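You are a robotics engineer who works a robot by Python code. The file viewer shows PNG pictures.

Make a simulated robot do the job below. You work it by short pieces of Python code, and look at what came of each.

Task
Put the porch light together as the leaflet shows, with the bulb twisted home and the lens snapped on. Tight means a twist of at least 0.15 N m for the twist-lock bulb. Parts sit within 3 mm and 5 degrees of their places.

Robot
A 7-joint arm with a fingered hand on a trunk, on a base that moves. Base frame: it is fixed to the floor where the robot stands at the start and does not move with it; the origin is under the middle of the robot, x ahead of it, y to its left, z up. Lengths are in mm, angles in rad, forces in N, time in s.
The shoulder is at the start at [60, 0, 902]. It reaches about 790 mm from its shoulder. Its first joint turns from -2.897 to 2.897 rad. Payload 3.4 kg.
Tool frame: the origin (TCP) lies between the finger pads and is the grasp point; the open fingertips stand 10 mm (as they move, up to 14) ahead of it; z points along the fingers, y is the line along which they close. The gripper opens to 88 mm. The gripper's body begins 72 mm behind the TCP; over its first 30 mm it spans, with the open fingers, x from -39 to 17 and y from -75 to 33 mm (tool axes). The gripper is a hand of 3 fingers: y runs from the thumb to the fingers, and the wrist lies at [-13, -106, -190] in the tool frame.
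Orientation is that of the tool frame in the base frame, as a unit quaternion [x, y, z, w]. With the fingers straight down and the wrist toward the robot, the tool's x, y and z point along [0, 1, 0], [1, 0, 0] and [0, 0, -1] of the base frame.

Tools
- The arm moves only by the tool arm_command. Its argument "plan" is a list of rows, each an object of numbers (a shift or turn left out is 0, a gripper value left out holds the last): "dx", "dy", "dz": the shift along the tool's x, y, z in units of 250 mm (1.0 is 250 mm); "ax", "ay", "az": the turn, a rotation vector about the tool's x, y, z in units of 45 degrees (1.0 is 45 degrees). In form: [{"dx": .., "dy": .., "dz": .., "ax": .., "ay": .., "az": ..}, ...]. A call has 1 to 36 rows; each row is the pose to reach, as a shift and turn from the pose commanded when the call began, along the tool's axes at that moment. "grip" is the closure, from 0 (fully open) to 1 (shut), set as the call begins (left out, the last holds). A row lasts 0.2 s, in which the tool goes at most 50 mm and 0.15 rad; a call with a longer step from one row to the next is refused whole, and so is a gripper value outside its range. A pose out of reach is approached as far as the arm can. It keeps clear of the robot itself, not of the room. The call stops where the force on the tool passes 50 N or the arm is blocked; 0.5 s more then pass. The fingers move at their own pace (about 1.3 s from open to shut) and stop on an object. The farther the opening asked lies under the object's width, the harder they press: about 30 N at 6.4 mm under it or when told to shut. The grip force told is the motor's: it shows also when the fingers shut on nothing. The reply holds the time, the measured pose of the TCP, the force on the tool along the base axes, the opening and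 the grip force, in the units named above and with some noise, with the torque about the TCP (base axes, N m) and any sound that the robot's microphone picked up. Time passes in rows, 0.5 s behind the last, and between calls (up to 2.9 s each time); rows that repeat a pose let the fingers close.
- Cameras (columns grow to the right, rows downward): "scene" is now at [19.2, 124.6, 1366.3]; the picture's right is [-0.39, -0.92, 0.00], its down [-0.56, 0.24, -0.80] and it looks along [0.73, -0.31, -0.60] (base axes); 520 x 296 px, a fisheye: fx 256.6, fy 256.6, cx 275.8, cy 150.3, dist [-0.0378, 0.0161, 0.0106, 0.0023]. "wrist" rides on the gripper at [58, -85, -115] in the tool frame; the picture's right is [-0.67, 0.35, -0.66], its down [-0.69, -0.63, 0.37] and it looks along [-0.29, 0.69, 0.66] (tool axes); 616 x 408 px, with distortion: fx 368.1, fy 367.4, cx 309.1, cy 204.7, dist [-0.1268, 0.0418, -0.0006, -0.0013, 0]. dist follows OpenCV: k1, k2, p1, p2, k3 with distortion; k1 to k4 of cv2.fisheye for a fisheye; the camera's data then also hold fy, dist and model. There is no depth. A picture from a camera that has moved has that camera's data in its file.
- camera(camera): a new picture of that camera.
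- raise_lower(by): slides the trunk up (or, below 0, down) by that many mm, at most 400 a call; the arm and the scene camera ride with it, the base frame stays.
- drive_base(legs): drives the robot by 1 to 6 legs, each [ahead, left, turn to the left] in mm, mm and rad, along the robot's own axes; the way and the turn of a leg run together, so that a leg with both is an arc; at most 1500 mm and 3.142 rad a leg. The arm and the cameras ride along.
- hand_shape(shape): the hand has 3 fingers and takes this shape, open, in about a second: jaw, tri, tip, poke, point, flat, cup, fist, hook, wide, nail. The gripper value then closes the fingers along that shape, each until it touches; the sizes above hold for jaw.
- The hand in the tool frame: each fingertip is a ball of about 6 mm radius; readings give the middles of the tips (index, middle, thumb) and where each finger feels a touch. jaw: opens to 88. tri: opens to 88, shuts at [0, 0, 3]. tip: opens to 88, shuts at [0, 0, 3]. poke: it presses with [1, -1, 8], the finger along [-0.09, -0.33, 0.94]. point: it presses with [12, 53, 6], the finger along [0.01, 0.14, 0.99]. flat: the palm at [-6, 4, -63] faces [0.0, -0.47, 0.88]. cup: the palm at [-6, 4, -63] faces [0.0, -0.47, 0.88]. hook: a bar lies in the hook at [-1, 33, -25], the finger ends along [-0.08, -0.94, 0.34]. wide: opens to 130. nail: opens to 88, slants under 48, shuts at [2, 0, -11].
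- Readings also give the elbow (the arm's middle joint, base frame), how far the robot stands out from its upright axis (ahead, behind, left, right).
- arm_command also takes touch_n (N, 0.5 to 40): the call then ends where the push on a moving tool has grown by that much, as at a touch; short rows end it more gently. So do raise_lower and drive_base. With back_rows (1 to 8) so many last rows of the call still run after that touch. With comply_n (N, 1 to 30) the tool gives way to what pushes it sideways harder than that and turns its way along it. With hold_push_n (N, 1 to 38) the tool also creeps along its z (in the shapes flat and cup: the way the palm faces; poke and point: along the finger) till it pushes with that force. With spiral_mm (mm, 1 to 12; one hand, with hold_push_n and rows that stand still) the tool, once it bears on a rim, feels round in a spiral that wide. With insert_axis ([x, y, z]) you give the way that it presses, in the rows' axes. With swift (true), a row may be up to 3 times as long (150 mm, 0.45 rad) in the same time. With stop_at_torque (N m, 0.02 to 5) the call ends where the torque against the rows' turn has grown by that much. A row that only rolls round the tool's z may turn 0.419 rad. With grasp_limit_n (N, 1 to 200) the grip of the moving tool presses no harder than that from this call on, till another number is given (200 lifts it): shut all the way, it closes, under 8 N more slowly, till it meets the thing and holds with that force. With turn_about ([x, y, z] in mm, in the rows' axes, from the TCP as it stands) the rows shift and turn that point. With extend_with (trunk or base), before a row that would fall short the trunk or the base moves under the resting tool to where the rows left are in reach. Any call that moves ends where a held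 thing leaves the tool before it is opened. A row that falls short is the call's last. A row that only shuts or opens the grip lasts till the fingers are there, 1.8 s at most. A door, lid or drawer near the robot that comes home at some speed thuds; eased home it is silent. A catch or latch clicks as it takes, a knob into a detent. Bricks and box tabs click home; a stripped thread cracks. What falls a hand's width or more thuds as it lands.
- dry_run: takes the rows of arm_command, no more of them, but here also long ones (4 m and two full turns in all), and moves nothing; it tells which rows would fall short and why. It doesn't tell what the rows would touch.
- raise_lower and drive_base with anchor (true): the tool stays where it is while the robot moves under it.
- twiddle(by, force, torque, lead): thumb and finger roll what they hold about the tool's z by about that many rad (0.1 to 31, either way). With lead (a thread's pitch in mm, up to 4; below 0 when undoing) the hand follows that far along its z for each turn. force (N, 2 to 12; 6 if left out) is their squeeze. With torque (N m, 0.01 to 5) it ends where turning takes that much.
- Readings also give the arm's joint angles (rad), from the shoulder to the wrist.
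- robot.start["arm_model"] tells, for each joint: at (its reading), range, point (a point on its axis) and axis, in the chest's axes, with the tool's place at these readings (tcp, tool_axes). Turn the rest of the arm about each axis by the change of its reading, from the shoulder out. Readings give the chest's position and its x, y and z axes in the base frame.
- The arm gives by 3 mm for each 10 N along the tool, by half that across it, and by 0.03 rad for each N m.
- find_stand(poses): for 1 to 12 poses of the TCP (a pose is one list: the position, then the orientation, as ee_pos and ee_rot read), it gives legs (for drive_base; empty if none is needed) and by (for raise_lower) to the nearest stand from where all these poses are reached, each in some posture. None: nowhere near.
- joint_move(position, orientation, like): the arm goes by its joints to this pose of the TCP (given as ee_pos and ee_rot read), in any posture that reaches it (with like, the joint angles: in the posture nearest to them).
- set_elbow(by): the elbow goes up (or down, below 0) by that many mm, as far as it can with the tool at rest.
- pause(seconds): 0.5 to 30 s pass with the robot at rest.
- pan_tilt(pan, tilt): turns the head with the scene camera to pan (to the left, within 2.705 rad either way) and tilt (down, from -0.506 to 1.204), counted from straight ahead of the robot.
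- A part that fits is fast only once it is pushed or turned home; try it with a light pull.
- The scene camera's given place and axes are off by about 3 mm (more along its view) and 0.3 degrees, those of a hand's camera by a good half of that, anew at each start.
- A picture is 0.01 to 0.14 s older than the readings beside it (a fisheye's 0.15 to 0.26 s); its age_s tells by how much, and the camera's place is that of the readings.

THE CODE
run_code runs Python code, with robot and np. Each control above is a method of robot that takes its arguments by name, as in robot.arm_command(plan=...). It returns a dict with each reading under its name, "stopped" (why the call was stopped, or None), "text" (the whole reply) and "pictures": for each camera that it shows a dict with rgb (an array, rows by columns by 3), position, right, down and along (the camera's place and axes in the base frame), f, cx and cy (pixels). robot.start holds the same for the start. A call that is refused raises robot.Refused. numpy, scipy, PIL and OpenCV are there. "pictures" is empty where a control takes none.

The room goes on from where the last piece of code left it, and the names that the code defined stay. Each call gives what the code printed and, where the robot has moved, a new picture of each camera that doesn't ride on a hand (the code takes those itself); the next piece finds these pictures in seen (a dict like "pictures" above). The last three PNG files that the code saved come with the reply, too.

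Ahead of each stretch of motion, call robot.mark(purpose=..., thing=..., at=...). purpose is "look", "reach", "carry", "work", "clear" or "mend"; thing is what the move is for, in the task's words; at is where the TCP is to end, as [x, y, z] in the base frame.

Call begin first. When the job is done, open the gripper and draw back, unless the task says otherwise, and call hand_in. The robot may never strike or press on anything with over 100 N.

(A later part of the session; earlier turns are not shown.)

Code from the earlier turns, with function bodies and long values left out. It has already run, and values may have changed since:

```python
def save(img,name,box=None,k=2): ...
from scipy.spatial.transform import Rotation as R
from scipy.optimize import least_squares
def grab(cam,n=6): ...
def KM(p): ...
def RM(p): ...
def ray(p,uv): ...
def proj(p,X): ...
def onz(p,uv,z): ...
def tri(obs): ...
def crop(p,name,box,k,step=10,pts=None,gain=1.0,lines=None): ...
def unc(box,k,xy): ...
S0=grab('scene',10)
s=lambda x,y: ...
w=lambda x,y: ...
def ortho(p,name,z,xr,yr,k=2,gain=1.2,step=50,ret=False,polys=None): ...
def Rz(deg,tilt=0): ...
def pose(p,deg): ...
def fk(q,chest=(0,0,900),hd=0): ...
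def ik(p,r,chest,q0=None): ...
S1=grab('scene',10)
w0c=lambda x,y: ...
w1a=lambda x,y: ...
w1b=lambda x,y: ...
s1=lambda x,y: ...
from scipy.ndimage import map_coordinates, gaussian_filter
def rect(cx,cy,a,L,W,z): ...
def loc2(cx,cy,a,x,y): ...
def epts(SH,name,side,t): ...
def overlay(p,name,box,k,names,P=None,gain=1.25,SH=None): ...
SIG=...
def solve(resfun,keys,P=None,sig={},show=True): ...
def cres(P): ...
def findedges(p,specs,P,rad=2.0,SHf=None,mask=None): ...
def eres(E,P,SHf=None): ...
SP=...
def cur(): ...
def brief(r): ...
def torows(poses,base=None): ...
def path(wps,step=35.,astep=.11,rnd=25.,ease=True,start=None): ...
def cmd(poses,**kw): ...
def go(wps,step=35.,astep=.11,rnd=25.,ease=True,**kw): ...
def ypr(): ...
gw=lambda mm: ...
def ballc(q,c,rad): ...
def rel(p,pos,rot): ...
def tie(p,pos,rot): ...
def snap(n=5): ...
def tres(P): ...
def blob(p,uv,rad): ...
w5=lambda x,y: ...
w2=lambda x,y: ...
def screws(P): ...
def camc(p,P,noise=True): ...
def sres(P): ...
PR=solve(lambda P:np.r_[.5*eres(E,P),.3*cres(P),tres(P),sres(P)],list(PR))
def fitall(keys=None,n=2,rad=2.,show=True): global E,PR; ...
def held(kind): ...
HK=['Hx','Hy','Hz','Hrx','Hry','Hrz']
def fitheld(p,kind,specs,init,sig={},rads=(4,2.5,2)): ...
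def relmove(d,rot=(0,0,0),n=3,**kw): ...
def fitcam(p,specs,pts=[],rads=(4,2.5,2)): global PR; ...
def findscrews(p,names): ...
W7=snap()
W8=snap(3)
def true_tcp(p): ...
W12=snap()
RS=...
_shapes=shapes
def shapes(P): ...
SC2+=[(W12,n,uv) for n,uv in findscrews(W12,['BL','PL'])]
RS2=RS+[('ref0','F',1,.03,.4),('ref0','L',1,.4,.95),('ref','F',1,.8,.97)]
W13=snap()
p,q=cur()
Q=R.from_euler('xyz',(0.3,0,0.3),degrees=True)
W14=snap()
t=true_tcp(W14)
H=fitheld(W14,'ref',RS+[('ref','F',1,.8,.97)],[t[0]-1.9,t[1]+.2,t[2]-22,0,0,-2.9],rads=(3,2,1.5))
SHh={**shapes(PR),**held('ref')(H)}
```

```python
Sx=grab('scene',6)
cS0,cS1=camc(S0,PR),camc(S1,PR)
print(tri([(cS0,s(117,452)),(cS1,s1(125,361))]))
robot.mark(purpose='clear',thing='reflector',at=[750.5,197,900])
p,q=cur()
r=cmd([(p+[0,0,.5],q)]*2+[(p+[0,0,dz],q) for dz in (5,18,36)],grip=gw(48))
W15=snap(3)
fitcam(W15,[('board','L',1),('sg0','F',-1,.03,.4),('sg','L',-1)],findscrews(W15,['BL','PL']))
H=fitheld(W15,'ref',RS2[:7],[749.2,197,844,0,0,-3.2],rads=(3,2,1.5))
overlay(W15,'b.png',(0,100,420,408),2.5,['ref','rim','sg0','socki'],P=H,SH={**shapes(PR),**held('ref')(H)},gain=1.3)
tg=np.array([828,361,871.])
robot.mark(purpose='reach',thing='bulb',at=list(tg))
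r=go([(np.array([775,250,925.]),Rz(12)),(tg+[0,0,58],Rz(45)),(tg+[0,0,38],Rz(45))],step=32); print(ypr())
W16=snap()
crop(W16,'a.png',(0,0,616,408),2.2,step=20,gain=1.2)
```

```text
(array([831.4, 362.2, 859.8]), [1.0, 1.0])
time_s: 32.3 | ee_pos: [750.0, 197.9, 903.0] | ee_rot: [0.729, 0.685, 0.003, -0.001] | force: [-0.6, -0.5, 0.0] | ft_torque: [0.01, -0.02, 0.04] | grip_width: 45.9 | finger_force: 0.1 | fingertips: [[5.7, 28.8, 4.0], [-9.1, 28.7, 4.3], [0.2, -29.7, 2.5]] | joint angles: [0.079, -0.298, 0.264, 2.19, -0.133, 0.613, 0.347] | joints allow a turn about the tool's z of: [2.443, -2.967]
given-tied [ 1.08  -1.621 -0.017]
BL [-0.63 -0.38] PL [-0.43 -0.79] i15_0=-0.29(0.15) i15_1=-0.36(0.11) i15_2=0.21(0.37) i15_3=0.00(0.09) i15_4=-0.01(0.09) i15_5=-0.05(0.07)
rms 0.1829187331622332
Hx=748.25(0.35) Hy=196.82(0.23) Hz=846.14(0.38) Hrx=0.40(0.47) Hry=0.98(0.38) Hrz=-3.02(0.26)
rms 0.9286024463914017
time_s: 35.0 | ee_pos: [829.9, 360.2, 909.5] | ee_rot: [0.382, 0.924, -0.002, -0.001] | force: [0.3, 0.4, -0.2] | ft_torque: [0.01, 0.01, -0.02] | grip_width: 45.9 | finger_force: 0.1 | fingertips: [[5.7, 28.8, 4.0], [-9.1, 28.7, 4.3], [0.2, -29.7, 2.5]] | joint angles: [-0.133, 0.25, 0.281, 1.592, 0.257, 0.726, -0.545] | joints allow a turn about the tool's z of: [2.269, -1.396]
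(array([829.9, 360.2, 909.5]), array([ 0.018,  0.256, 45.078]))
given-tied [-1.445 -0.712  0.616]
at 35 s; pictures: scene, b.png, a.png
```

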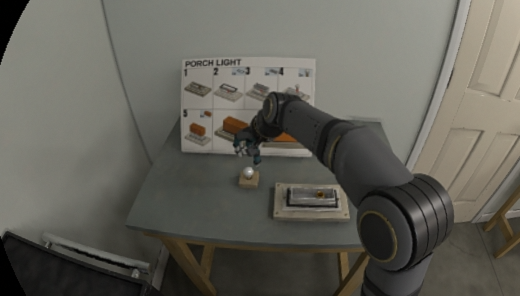

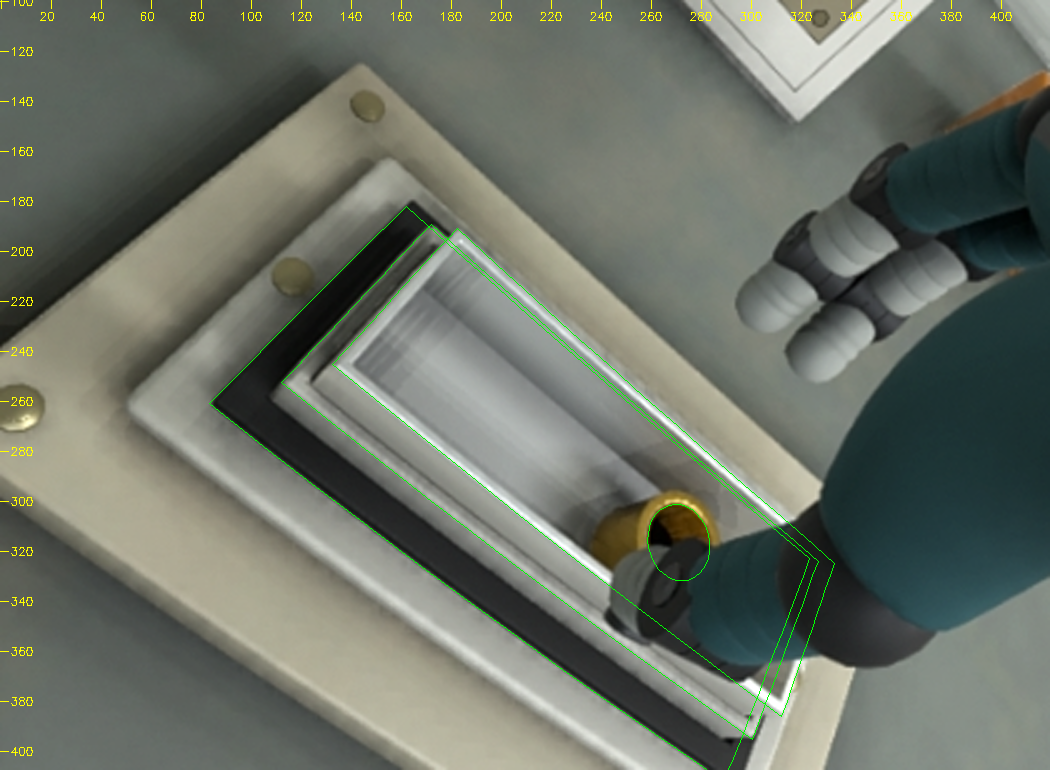

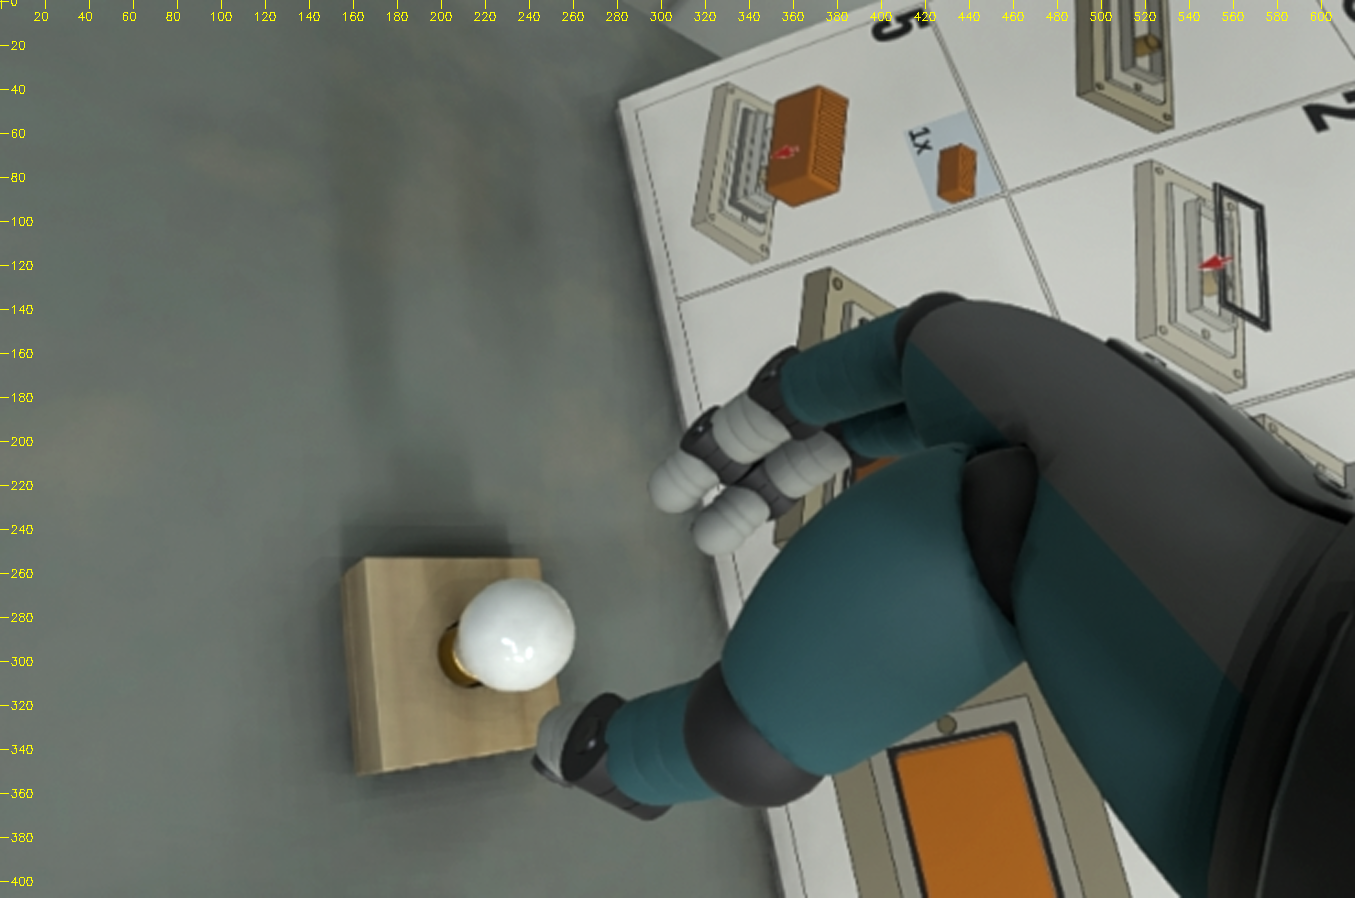

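```python
S2=grab('scene',8)
def silh(p,uv,rad,a0=0,a1=360,n=48,sr=3):
    img=p['rgb'].astype(float); c=np.array(uv,float); pts=[]
    for a in np.radians(np.linspace(a0,a1,n,endpoint=False)):
        d=np.array([np.cos(a),np.sin(a)]); o=np.arange(rad-sr,rad+sr,.1); P_=c+o[:,None]*d
        pr=map_coordinates(img[...,2],[P_[:,1],P_[:,0]],order=1); g=gaussian_filter(-np.gradient(pr),4); pts.append(P_[np.argmax(g)])
    return np.array(pts)
def fitball(obs,x0,Rfix=None):
    Q=[(camc(p,PR),pts,sg) for p,pts,sg in obs]; Q=[(q,ray(q,pts),sg) for q,pts,sg in Q]
    def f(x):
        rad=Rfix or x[3]; return np.r_[np.concatenate([(np.linalg.norm(np.cross(x[:3]-q['position'],d),axis=1)-rad)/sg for q,d,sg in Q]),1e-3*(x[3]-13)]
    s_=least_squares(f,x0,loss='soft_l1'); return s_.x,np.sqrt(np.mean(s_.fun**2))
b16=silh(W16,w2(517,634),25.8,200,500)
bs1=silh(S1,s1(125,361),4.8,150,390,16,2); bs2=silh(S2,s1(125,361),4.8,150,390,16,2); bs0=silh(S0,s(117,452),3.5,150,390,16,1.5)
print(fitball([(W16,b16,.2),(S1,bs1,1.5),(S2,bs2,1.5),(S0,bs0,3)],[830,361,865,13]))
for Rf in (12,12.5,13,13.5): print(fitball([(W16,b16,.2)],[830,361,865,13],Rf))
crop(W16,'a.png',(145,235,285,365),8,step=10,pts=b16,gain=1.1)
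P=dict(PR); SHf=shapes(PR); SHf['fl']=rect(PR['bx'],PR['by'],PR['ba'],PR['rimL']-2*PR['rimT'],PR['rimW']-2*PR['rimT'],PR['zp'])
overlay(W7,'b.png',(140,120,350,330),5,['fl','rimi'],SH=SHf,gain=1.2)
crop(W15,'c.png',(90,170,340,408),5,step=20,gain=1.2)
```

```text
(array([828.645, 362.94 , 862.772,  13.028]), np.float64(0.9005908393484934))
(array([820.498, 361.121, 875.749,  13.   ]), np.float64(0.8772835710505832))
(array([824.41 , 362.   , 869.518,  13.   ]), np.float64(0.9143533855017475))
(array([828.322, 362.88 , 863.287,  13.   ]), np.float64(0.9514712868139521))
(array([832.234, 363.759, 857.055,  13.   ]), np.float64(0.9886362590297976))
at 35 s; pictures: a.png, b.png, c.png
```

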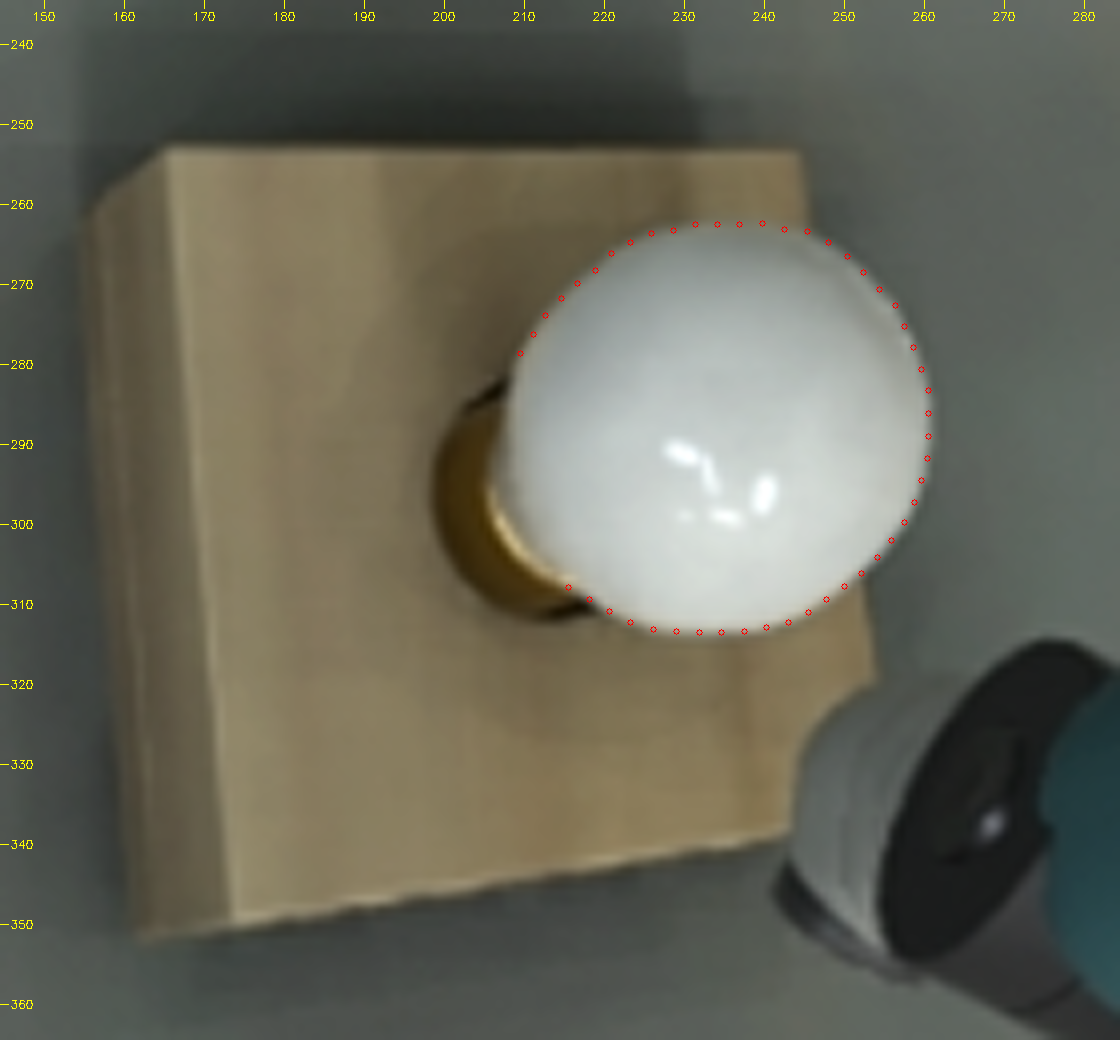

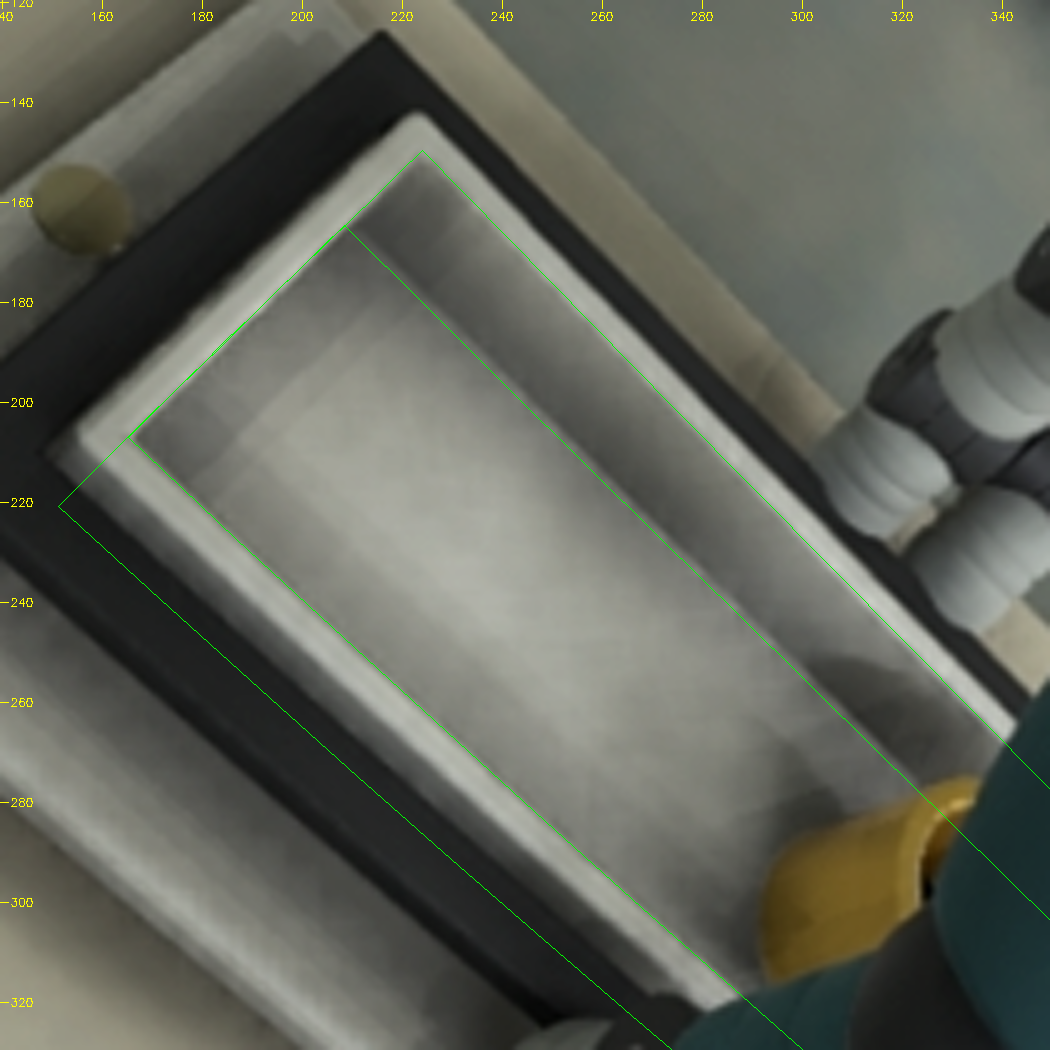

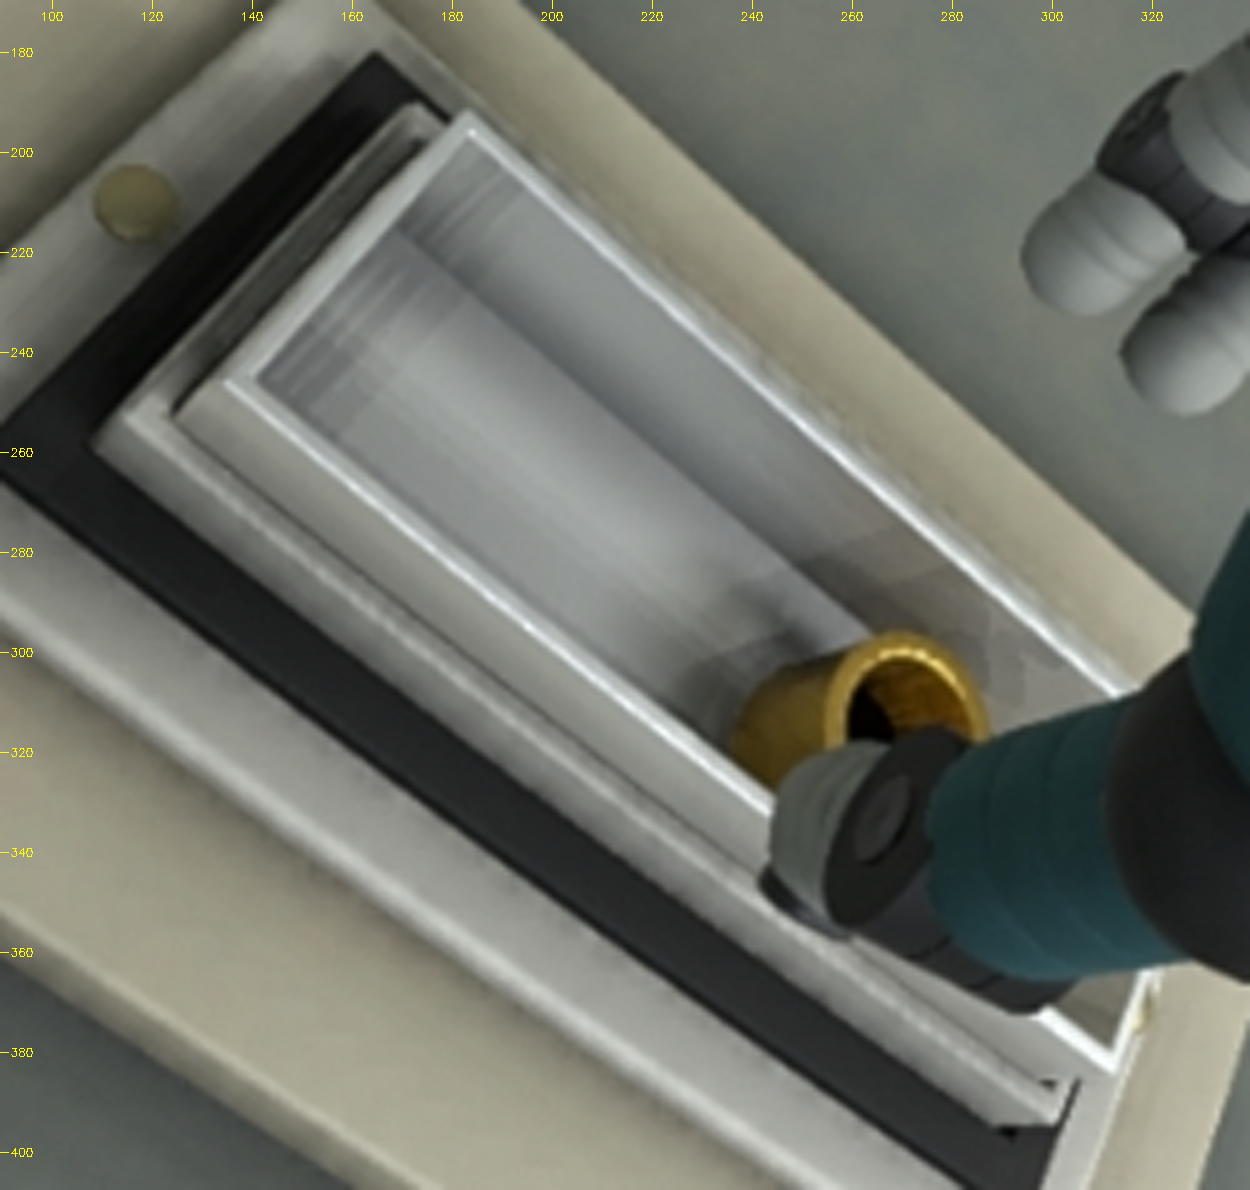

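```python
BC=np.array([828.6,362.9,862.8]); BT=np.array([-2.0,-0.6,3.2])
tg=BC-Rz(45).apply(BT); d=tg-true_tcp(W16); print(tg,d)
robot.mark(purpose='reach',thing='bulb',at=list(tg))
p,q=cur(); r=go([(p+d*[1,1,.5],Rz(45)),(p+d,Rz(45))],step=18); print(ypr())
W17=snap(); print(true_tcp(W17))
q17=camc(W17,PR); uv=proj(q17,BC)[0]
crop(W17,'a.png',(190,190,370,370),6,step=10,lines=[proj(q17,ballc(q17,BC,13))],gain=1.1)
```

```text
[827.61  364.738 866.   ] [ -1.304   5.024 -43.92 ]
time_s: 36.8 | ee_pos: [827.8, 366.4, 865.2] | ee_rot: [0.384, 0.923, 0.004, 0.002] | force: [-0.1, 0.3, -0.3] | ft_torque: [-0.01, 0.01, 0.0] | grip_width: 45.9 | finger_force: 0.1 | fingertips: [[5.7, 28.8, 4.0], [-9.1, 28.7, 4.3], [0.2, -29.7, 2.5]] | joint angles: [-0.129, 0.284, 0.298, 1.696, 0.284, 0.579, -0.588] | joints allow a turn about the tool's z of: [2.269, -1.571]
(array([827.8, 366.4, 865.2]), array([-0.036, -0.511, 44.822]))
given-tied [-0.155 -0.638  1.57 ]
[827.694 365.964 866.271]
at 37 s; pictures: scene, a.png
```

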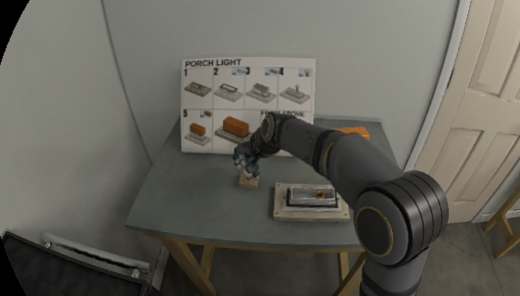

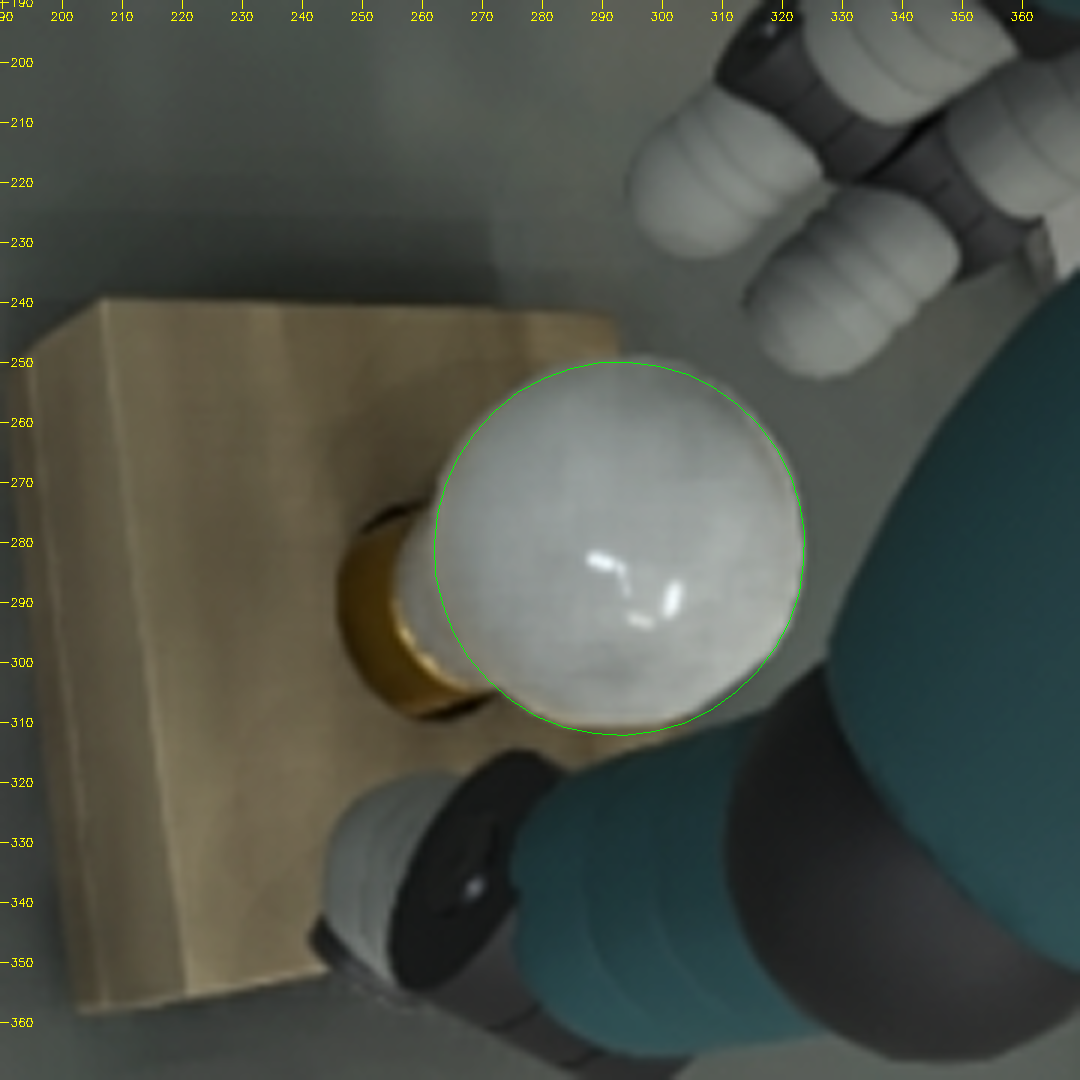

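```python
b17=silh(W17,(293,280),30.8,210,480)
x,e=fitball([(W16,b16,.3),(W17,b17,.3),(S1,bs1,1.5),(S2,bs2,1.5),(S0,bs0,3)],[*BC,13]); print(x,e); BC=x[:3]; BR=x[3]
tg=BC-Rz(45).apply(BT); d=tg-true_tcp(W17); print(d)
p,q=cur(); r=cmd([(p+d,q)]*5,grip=1.0,grasp_limit_n=15); print(ypr())
W18=snap(); print(true_tcp(W18))
q18=camc(W18,PR)
crop(W18,'a.png',(190,190,370,370),6,step=10,lines=[proj(q18,ballc(q18,BC,BR))],gain=1.1)
```

```text
[828.644 363.127 862.827  13.014] 0.8196189166763184
[-0.04  -0.999 -0.245]
time_s: 38.4 | ee_pos: [828.8, 364.2, 864.8] | ee_rot: [0.384, 0.923, 0.004, 0.002] | force: [-1.2, -0.4, -0.2] | mean force: [-0.3, 0.06, 0.05] | ft_torque: [-0.01, 0.02, 0.0] | grip_width: 16.8 | finger_force: 14.7 | fingertips: [[5.2, 12.6, 3.8], [-8.9, 13.8, 2.8], [-0.3, -17.8, 3.3]] | touch: [[2.9, 10.3, 3.6], [-6.9, 10.2, 3.6], [-0.2, -14.1, 2.0]] | joint angles: [-0.124, 0.283, 0.3, 1.7, 0.29, 0.578, -0.595] | joints allow a turn about the tool's z of: [2.443, -1.571]
(array([828.8, 364.2, 864.8]), array([-0.036, -0.511, 44.822]))
given-tied [-1.626 -0.157  0.704]
[827.691 364.093 865.28 ]
at 38 s; pictures: scene, a.png
```

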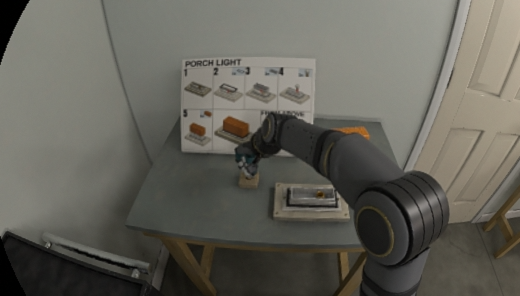

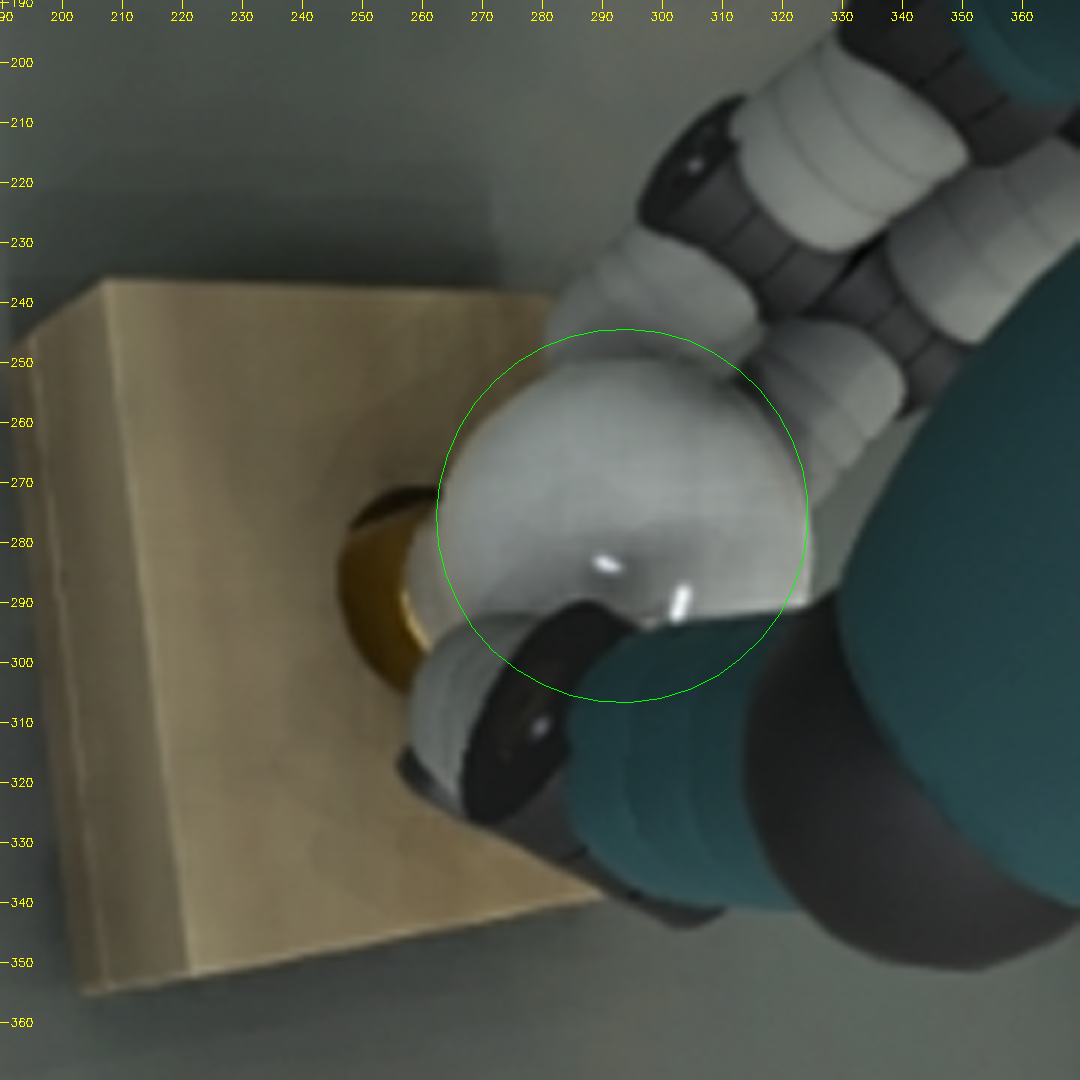

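```python
SK=np.array([*loc2(PR['bx'],PR['by'],PR['ba'],PR['sx'],PR['sy']),PR['zs']]); print(SK)
BT=np.array([-2.1,-1.5,2.5])
tg=np.array([SK[0],SK[1],922])-Rz(45).apply(BT)
robot.mark(purpose='carry',thing='bulb',at=[float(tg[0]),float(tg[1]),887])
p,q=cur(); off=p-true_tcp(W18)
lift=[(p+[0,0,dz],q) for dz in (4,12,24)]
rest=path([(p+[0,0,68],q),(tg+off+[0,0,12],Rz(45)),(tg+off,Rz(45))],step=26,rnd=16,start=lift[-1])
r=cmd(lift+rest); print(ypr())
W19=snap(); print(true_tcp(W19)); S3=grab('scene',6)
overlay(W19,'a.png',(0,60,420,408),3,['board','sock','socki','rim','sg0'],gain=1.2)
crop(W19,'b.png',(190,220,340,350),8,step=10,gain=1.3)
```

```text
[748.615 176.865 862.963]
time_s: 42.1 | ee_pos: [748.2, 178.4, 924.4] | ee_rot: [0.379, 0.925, 0.0, 0.0] | force: [0.1, -0.7, 0.8] | ft_torque: [0.0, 0.03, 0.01] | grip_width: 15.0 | finger_force: 14.7 | fingertips: [[6.1, 11.9, 3.8], [-10.8, 12.6, 2.5], [-1.2, -17.4, 1.5]] | touch: [[3.7, 8.2, 2.7], [-7.2, 9.5, 3.0], [-1.3, -13.9, 1.6]] | joint angles: [0.152, -0.166, 0.03, 2.005, 0.623, 0.972, -1.187] | joints allow a turn about the tool's z of: [3.142, -1.92]
(array([748.2, 178.4, 924.4]), array([ 0.   ,  0.   , 45.439]))
given-tied [1.079 0.26  2.474]
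[748.936 178.577 926.089]
at 42 s; pictures: scene, a.png, b.png
```

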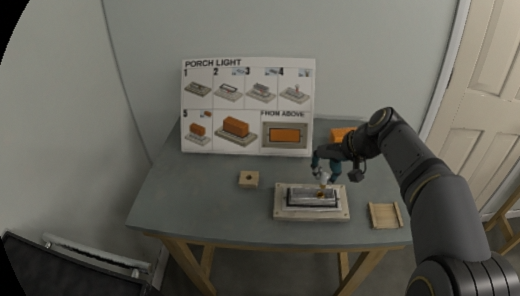

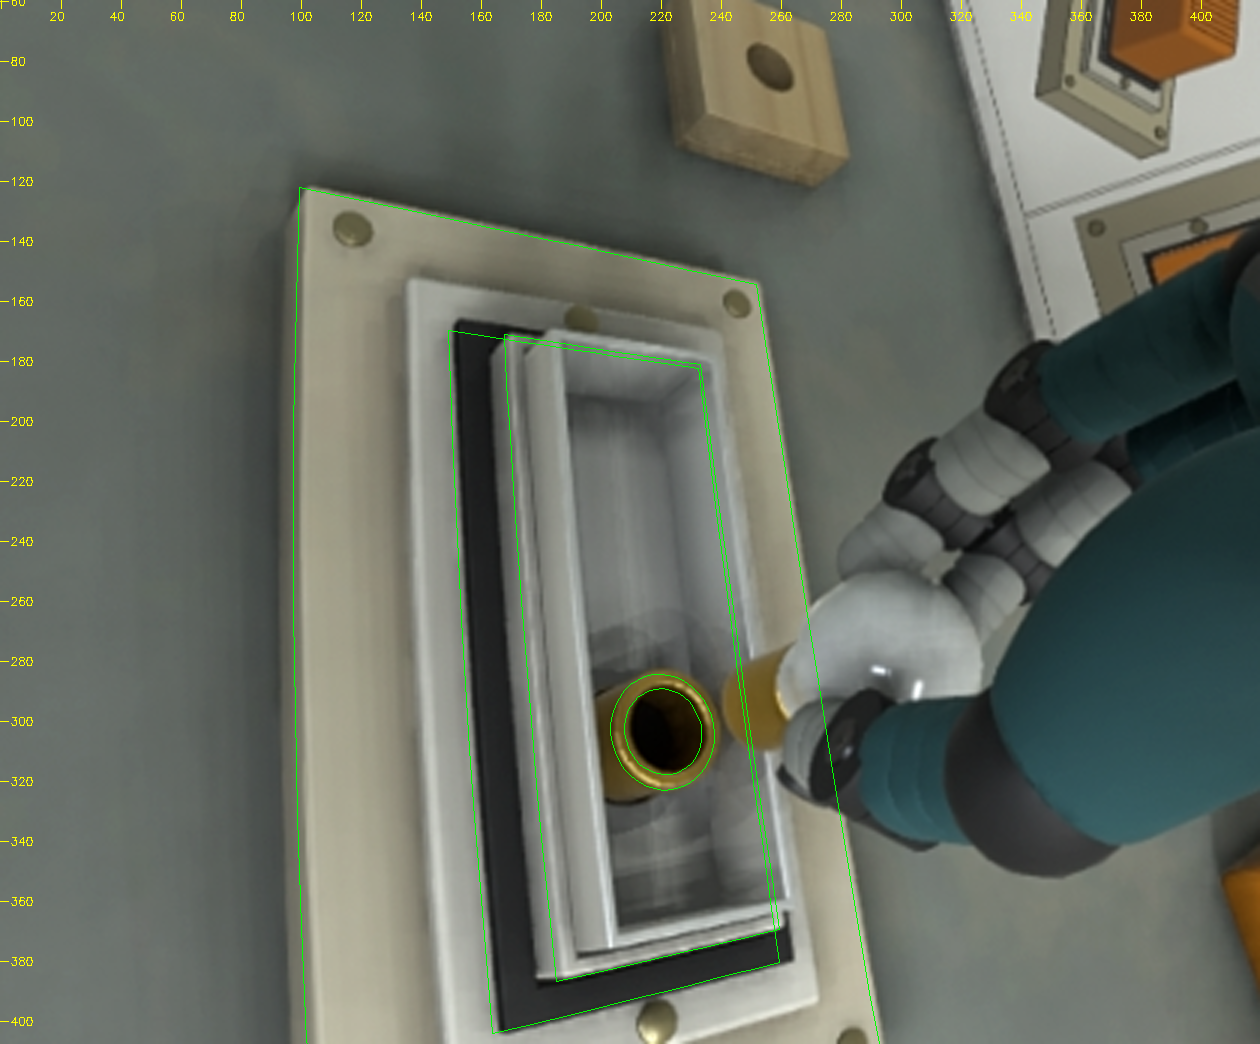

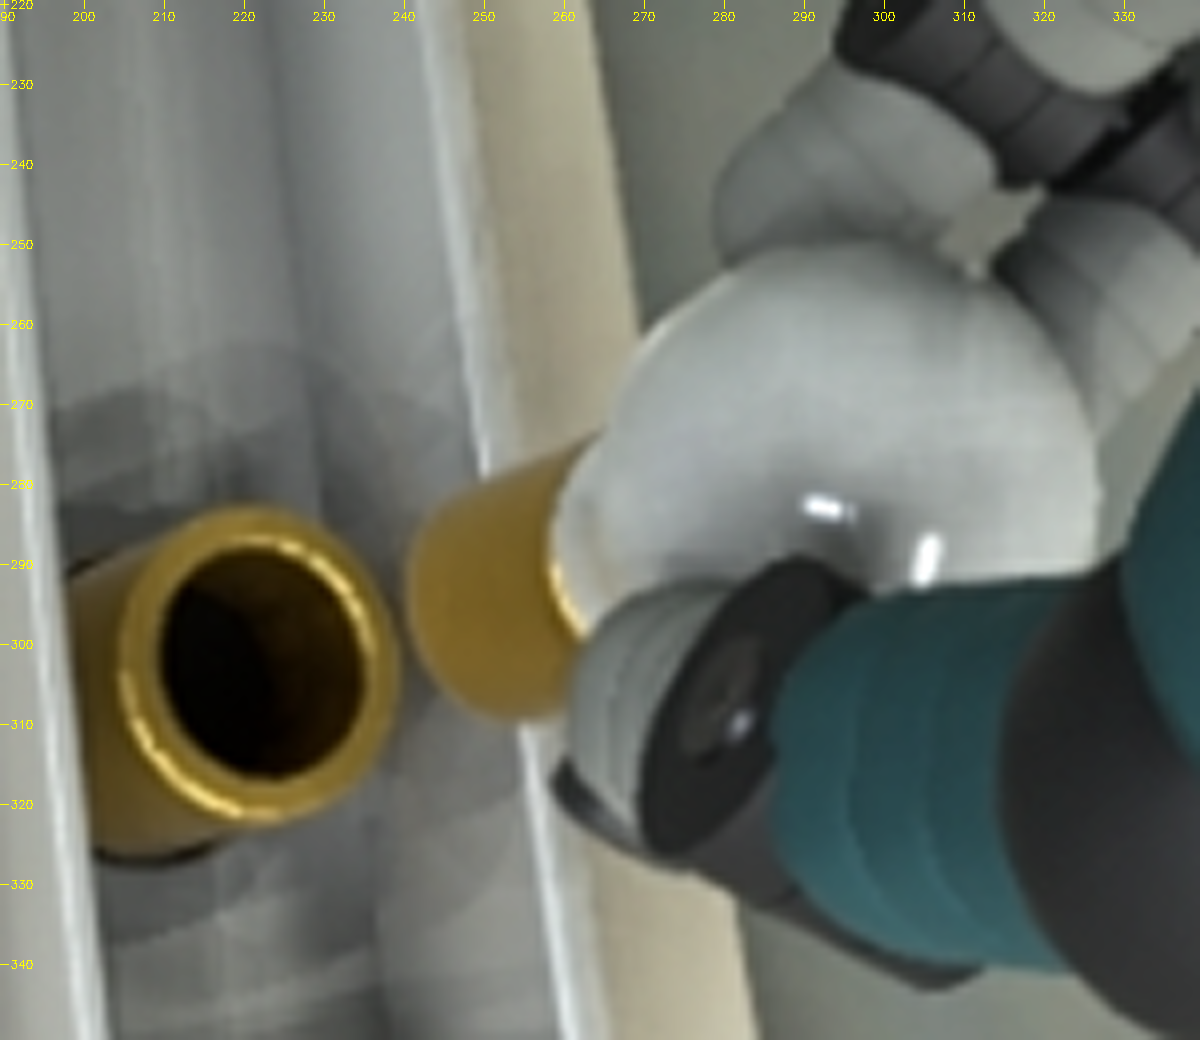

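```python
SC2+=[(W19,n,uv) for n,uv in findscrews(W19,['BL','FL'])]
SP.append((W19,[('board','L',1),('board','B',1,.7,.97),('board','B',1,.15,.25),('socki','C',-1),('sock','C','o',.8,1.3),('sg0','F',-1),('sg0','R',-1),('sg','L',-1,.72,.95)]))
SC2+=[(W15,n,uv) for n,uv in findscrews(W15,['BL','PL'])]
for k in range(6): SIG[W15['id']+str(k)]=.5 if k<3 else .05
SP.append((W15,[('board','L',1),('board','B',1,.2,.97),('sg0','F',-1,.03,.8),('sg','L',-1),('rim','L',1)]))
fitall(n=2,rad=2.5,show=False); print({k:round(float(PR[k]),2) for k in PR if k in('bx','by','ba','zp','zr','zs','sx','sy','sr','sR','qx','qy','qa','lam','w0','w1','w2') or k.startswith(W19['id'])})
SK=np.array([*loc2(PR['bx'],PR['by'],PR['ba'],PR['sx'],PR['sy']),PR['zs']]); print(SK)
P=dict(PR); P.update(zip(HK,[749.3,196.9,844.5,0,0,-3])); f=held('ref')
for rad in (3,2,1.5):
    Eh=findedges(W15,[('ref','L',1),('refi','L',-1),('ref','F',1,.05,.45),('refi','F',-1,.05,.45),('refi','B',-1,.3,.95),('ref','B',1,.3,.95),('ref','R',1,.05,.3)],P,rad=rad,SHf=f)+findedges(W19,[('refi','F',-1),('ref','F',1),('refi','R',-1),('ref','R',1),('refi','L',-1),('ref','L',1,.8,.97),('ref','B',1,.5,.95),('refi','B',-1,.5,.95)],P,rad=rad,SHf=f)
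    P=solve(lambda P:eres(Eh,P,f),HK+['fT'],P,show=rad==1.5)
overlay(W19,'a.png',(140,150,290,408),4.5,['ref','refi','socki'],P=P,SH={**shapes(PR),**f(P)},gain=1.2)
# bulb: cap circles
u17=lambda L:np.array([unc((190,190),6,x) for x in L]); u19=lambda L:np.array([unc((190,220),8,x) for x in L])
q19=camc(W19,PR); q17=camc(W17,PR); q16=camc(W16,PR)
glob=u19([(612,425),(640,348),(690,300),(745,265),(800,245),(870,241),(930,255),(1030,312),(1070,375),(1094,440),(1102,500),(1096,550)])
x,e=fitball([(W19,glob,.2)],[748,177,923,13],13.01); C19=x[:3]; print('globe',C19,e,W19['tcp'][1].inv().apply(C19-true_tcp(W19)))
crop(W19,'b.png',(230,260,290,320),18,step=5,gain=1.3)
crop(W17,'c.png',(235,260,295,320),18,step=5,gain=1.5)
```

```text
BL [ 0.89 -0.75] FL [ 1.56 -0.56] BL [-0.14  0.06] PL [ 0.07 -0.17] {'bx': 749.45, 'by': 197.27, 'ba': -2.91, 'zp': 844.33, 'zr': 857.71, 'sx': 0.18, 'sy': -20.07, 'zs': 863.0, 'sR': 10.35, 'sr': 7.69, 'w0': -0.68, 'w1': 0.05, 'w2': -0.83, 'lam': 0.57, 'qx': 750.61, 'qy': 196.49, 'qa': -3.03, 'i19_0': -0.27, 'i19_1': -0.09, 'i19_2': -0.54, 'i19_3': 0.0, 'i19_4': -0.01, 'i19_5': -0.0}
[748.607 177.218 862.997]
Hx=748.79(0.09) Hy=196.89(0.04) Hz=845.76(0.09) Hrx=-0.18(0.12) Hry=0.40(0.18) Hrz=-3.10(0.09) fT=2.04(0.03)
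rms 0.7804098843441717
globe [748.476 174.794 924.699] 0.5229026984372442 [-2.529 -2.643  0.558]
at 42 s; pictures: a.png, b.png, c.png
```

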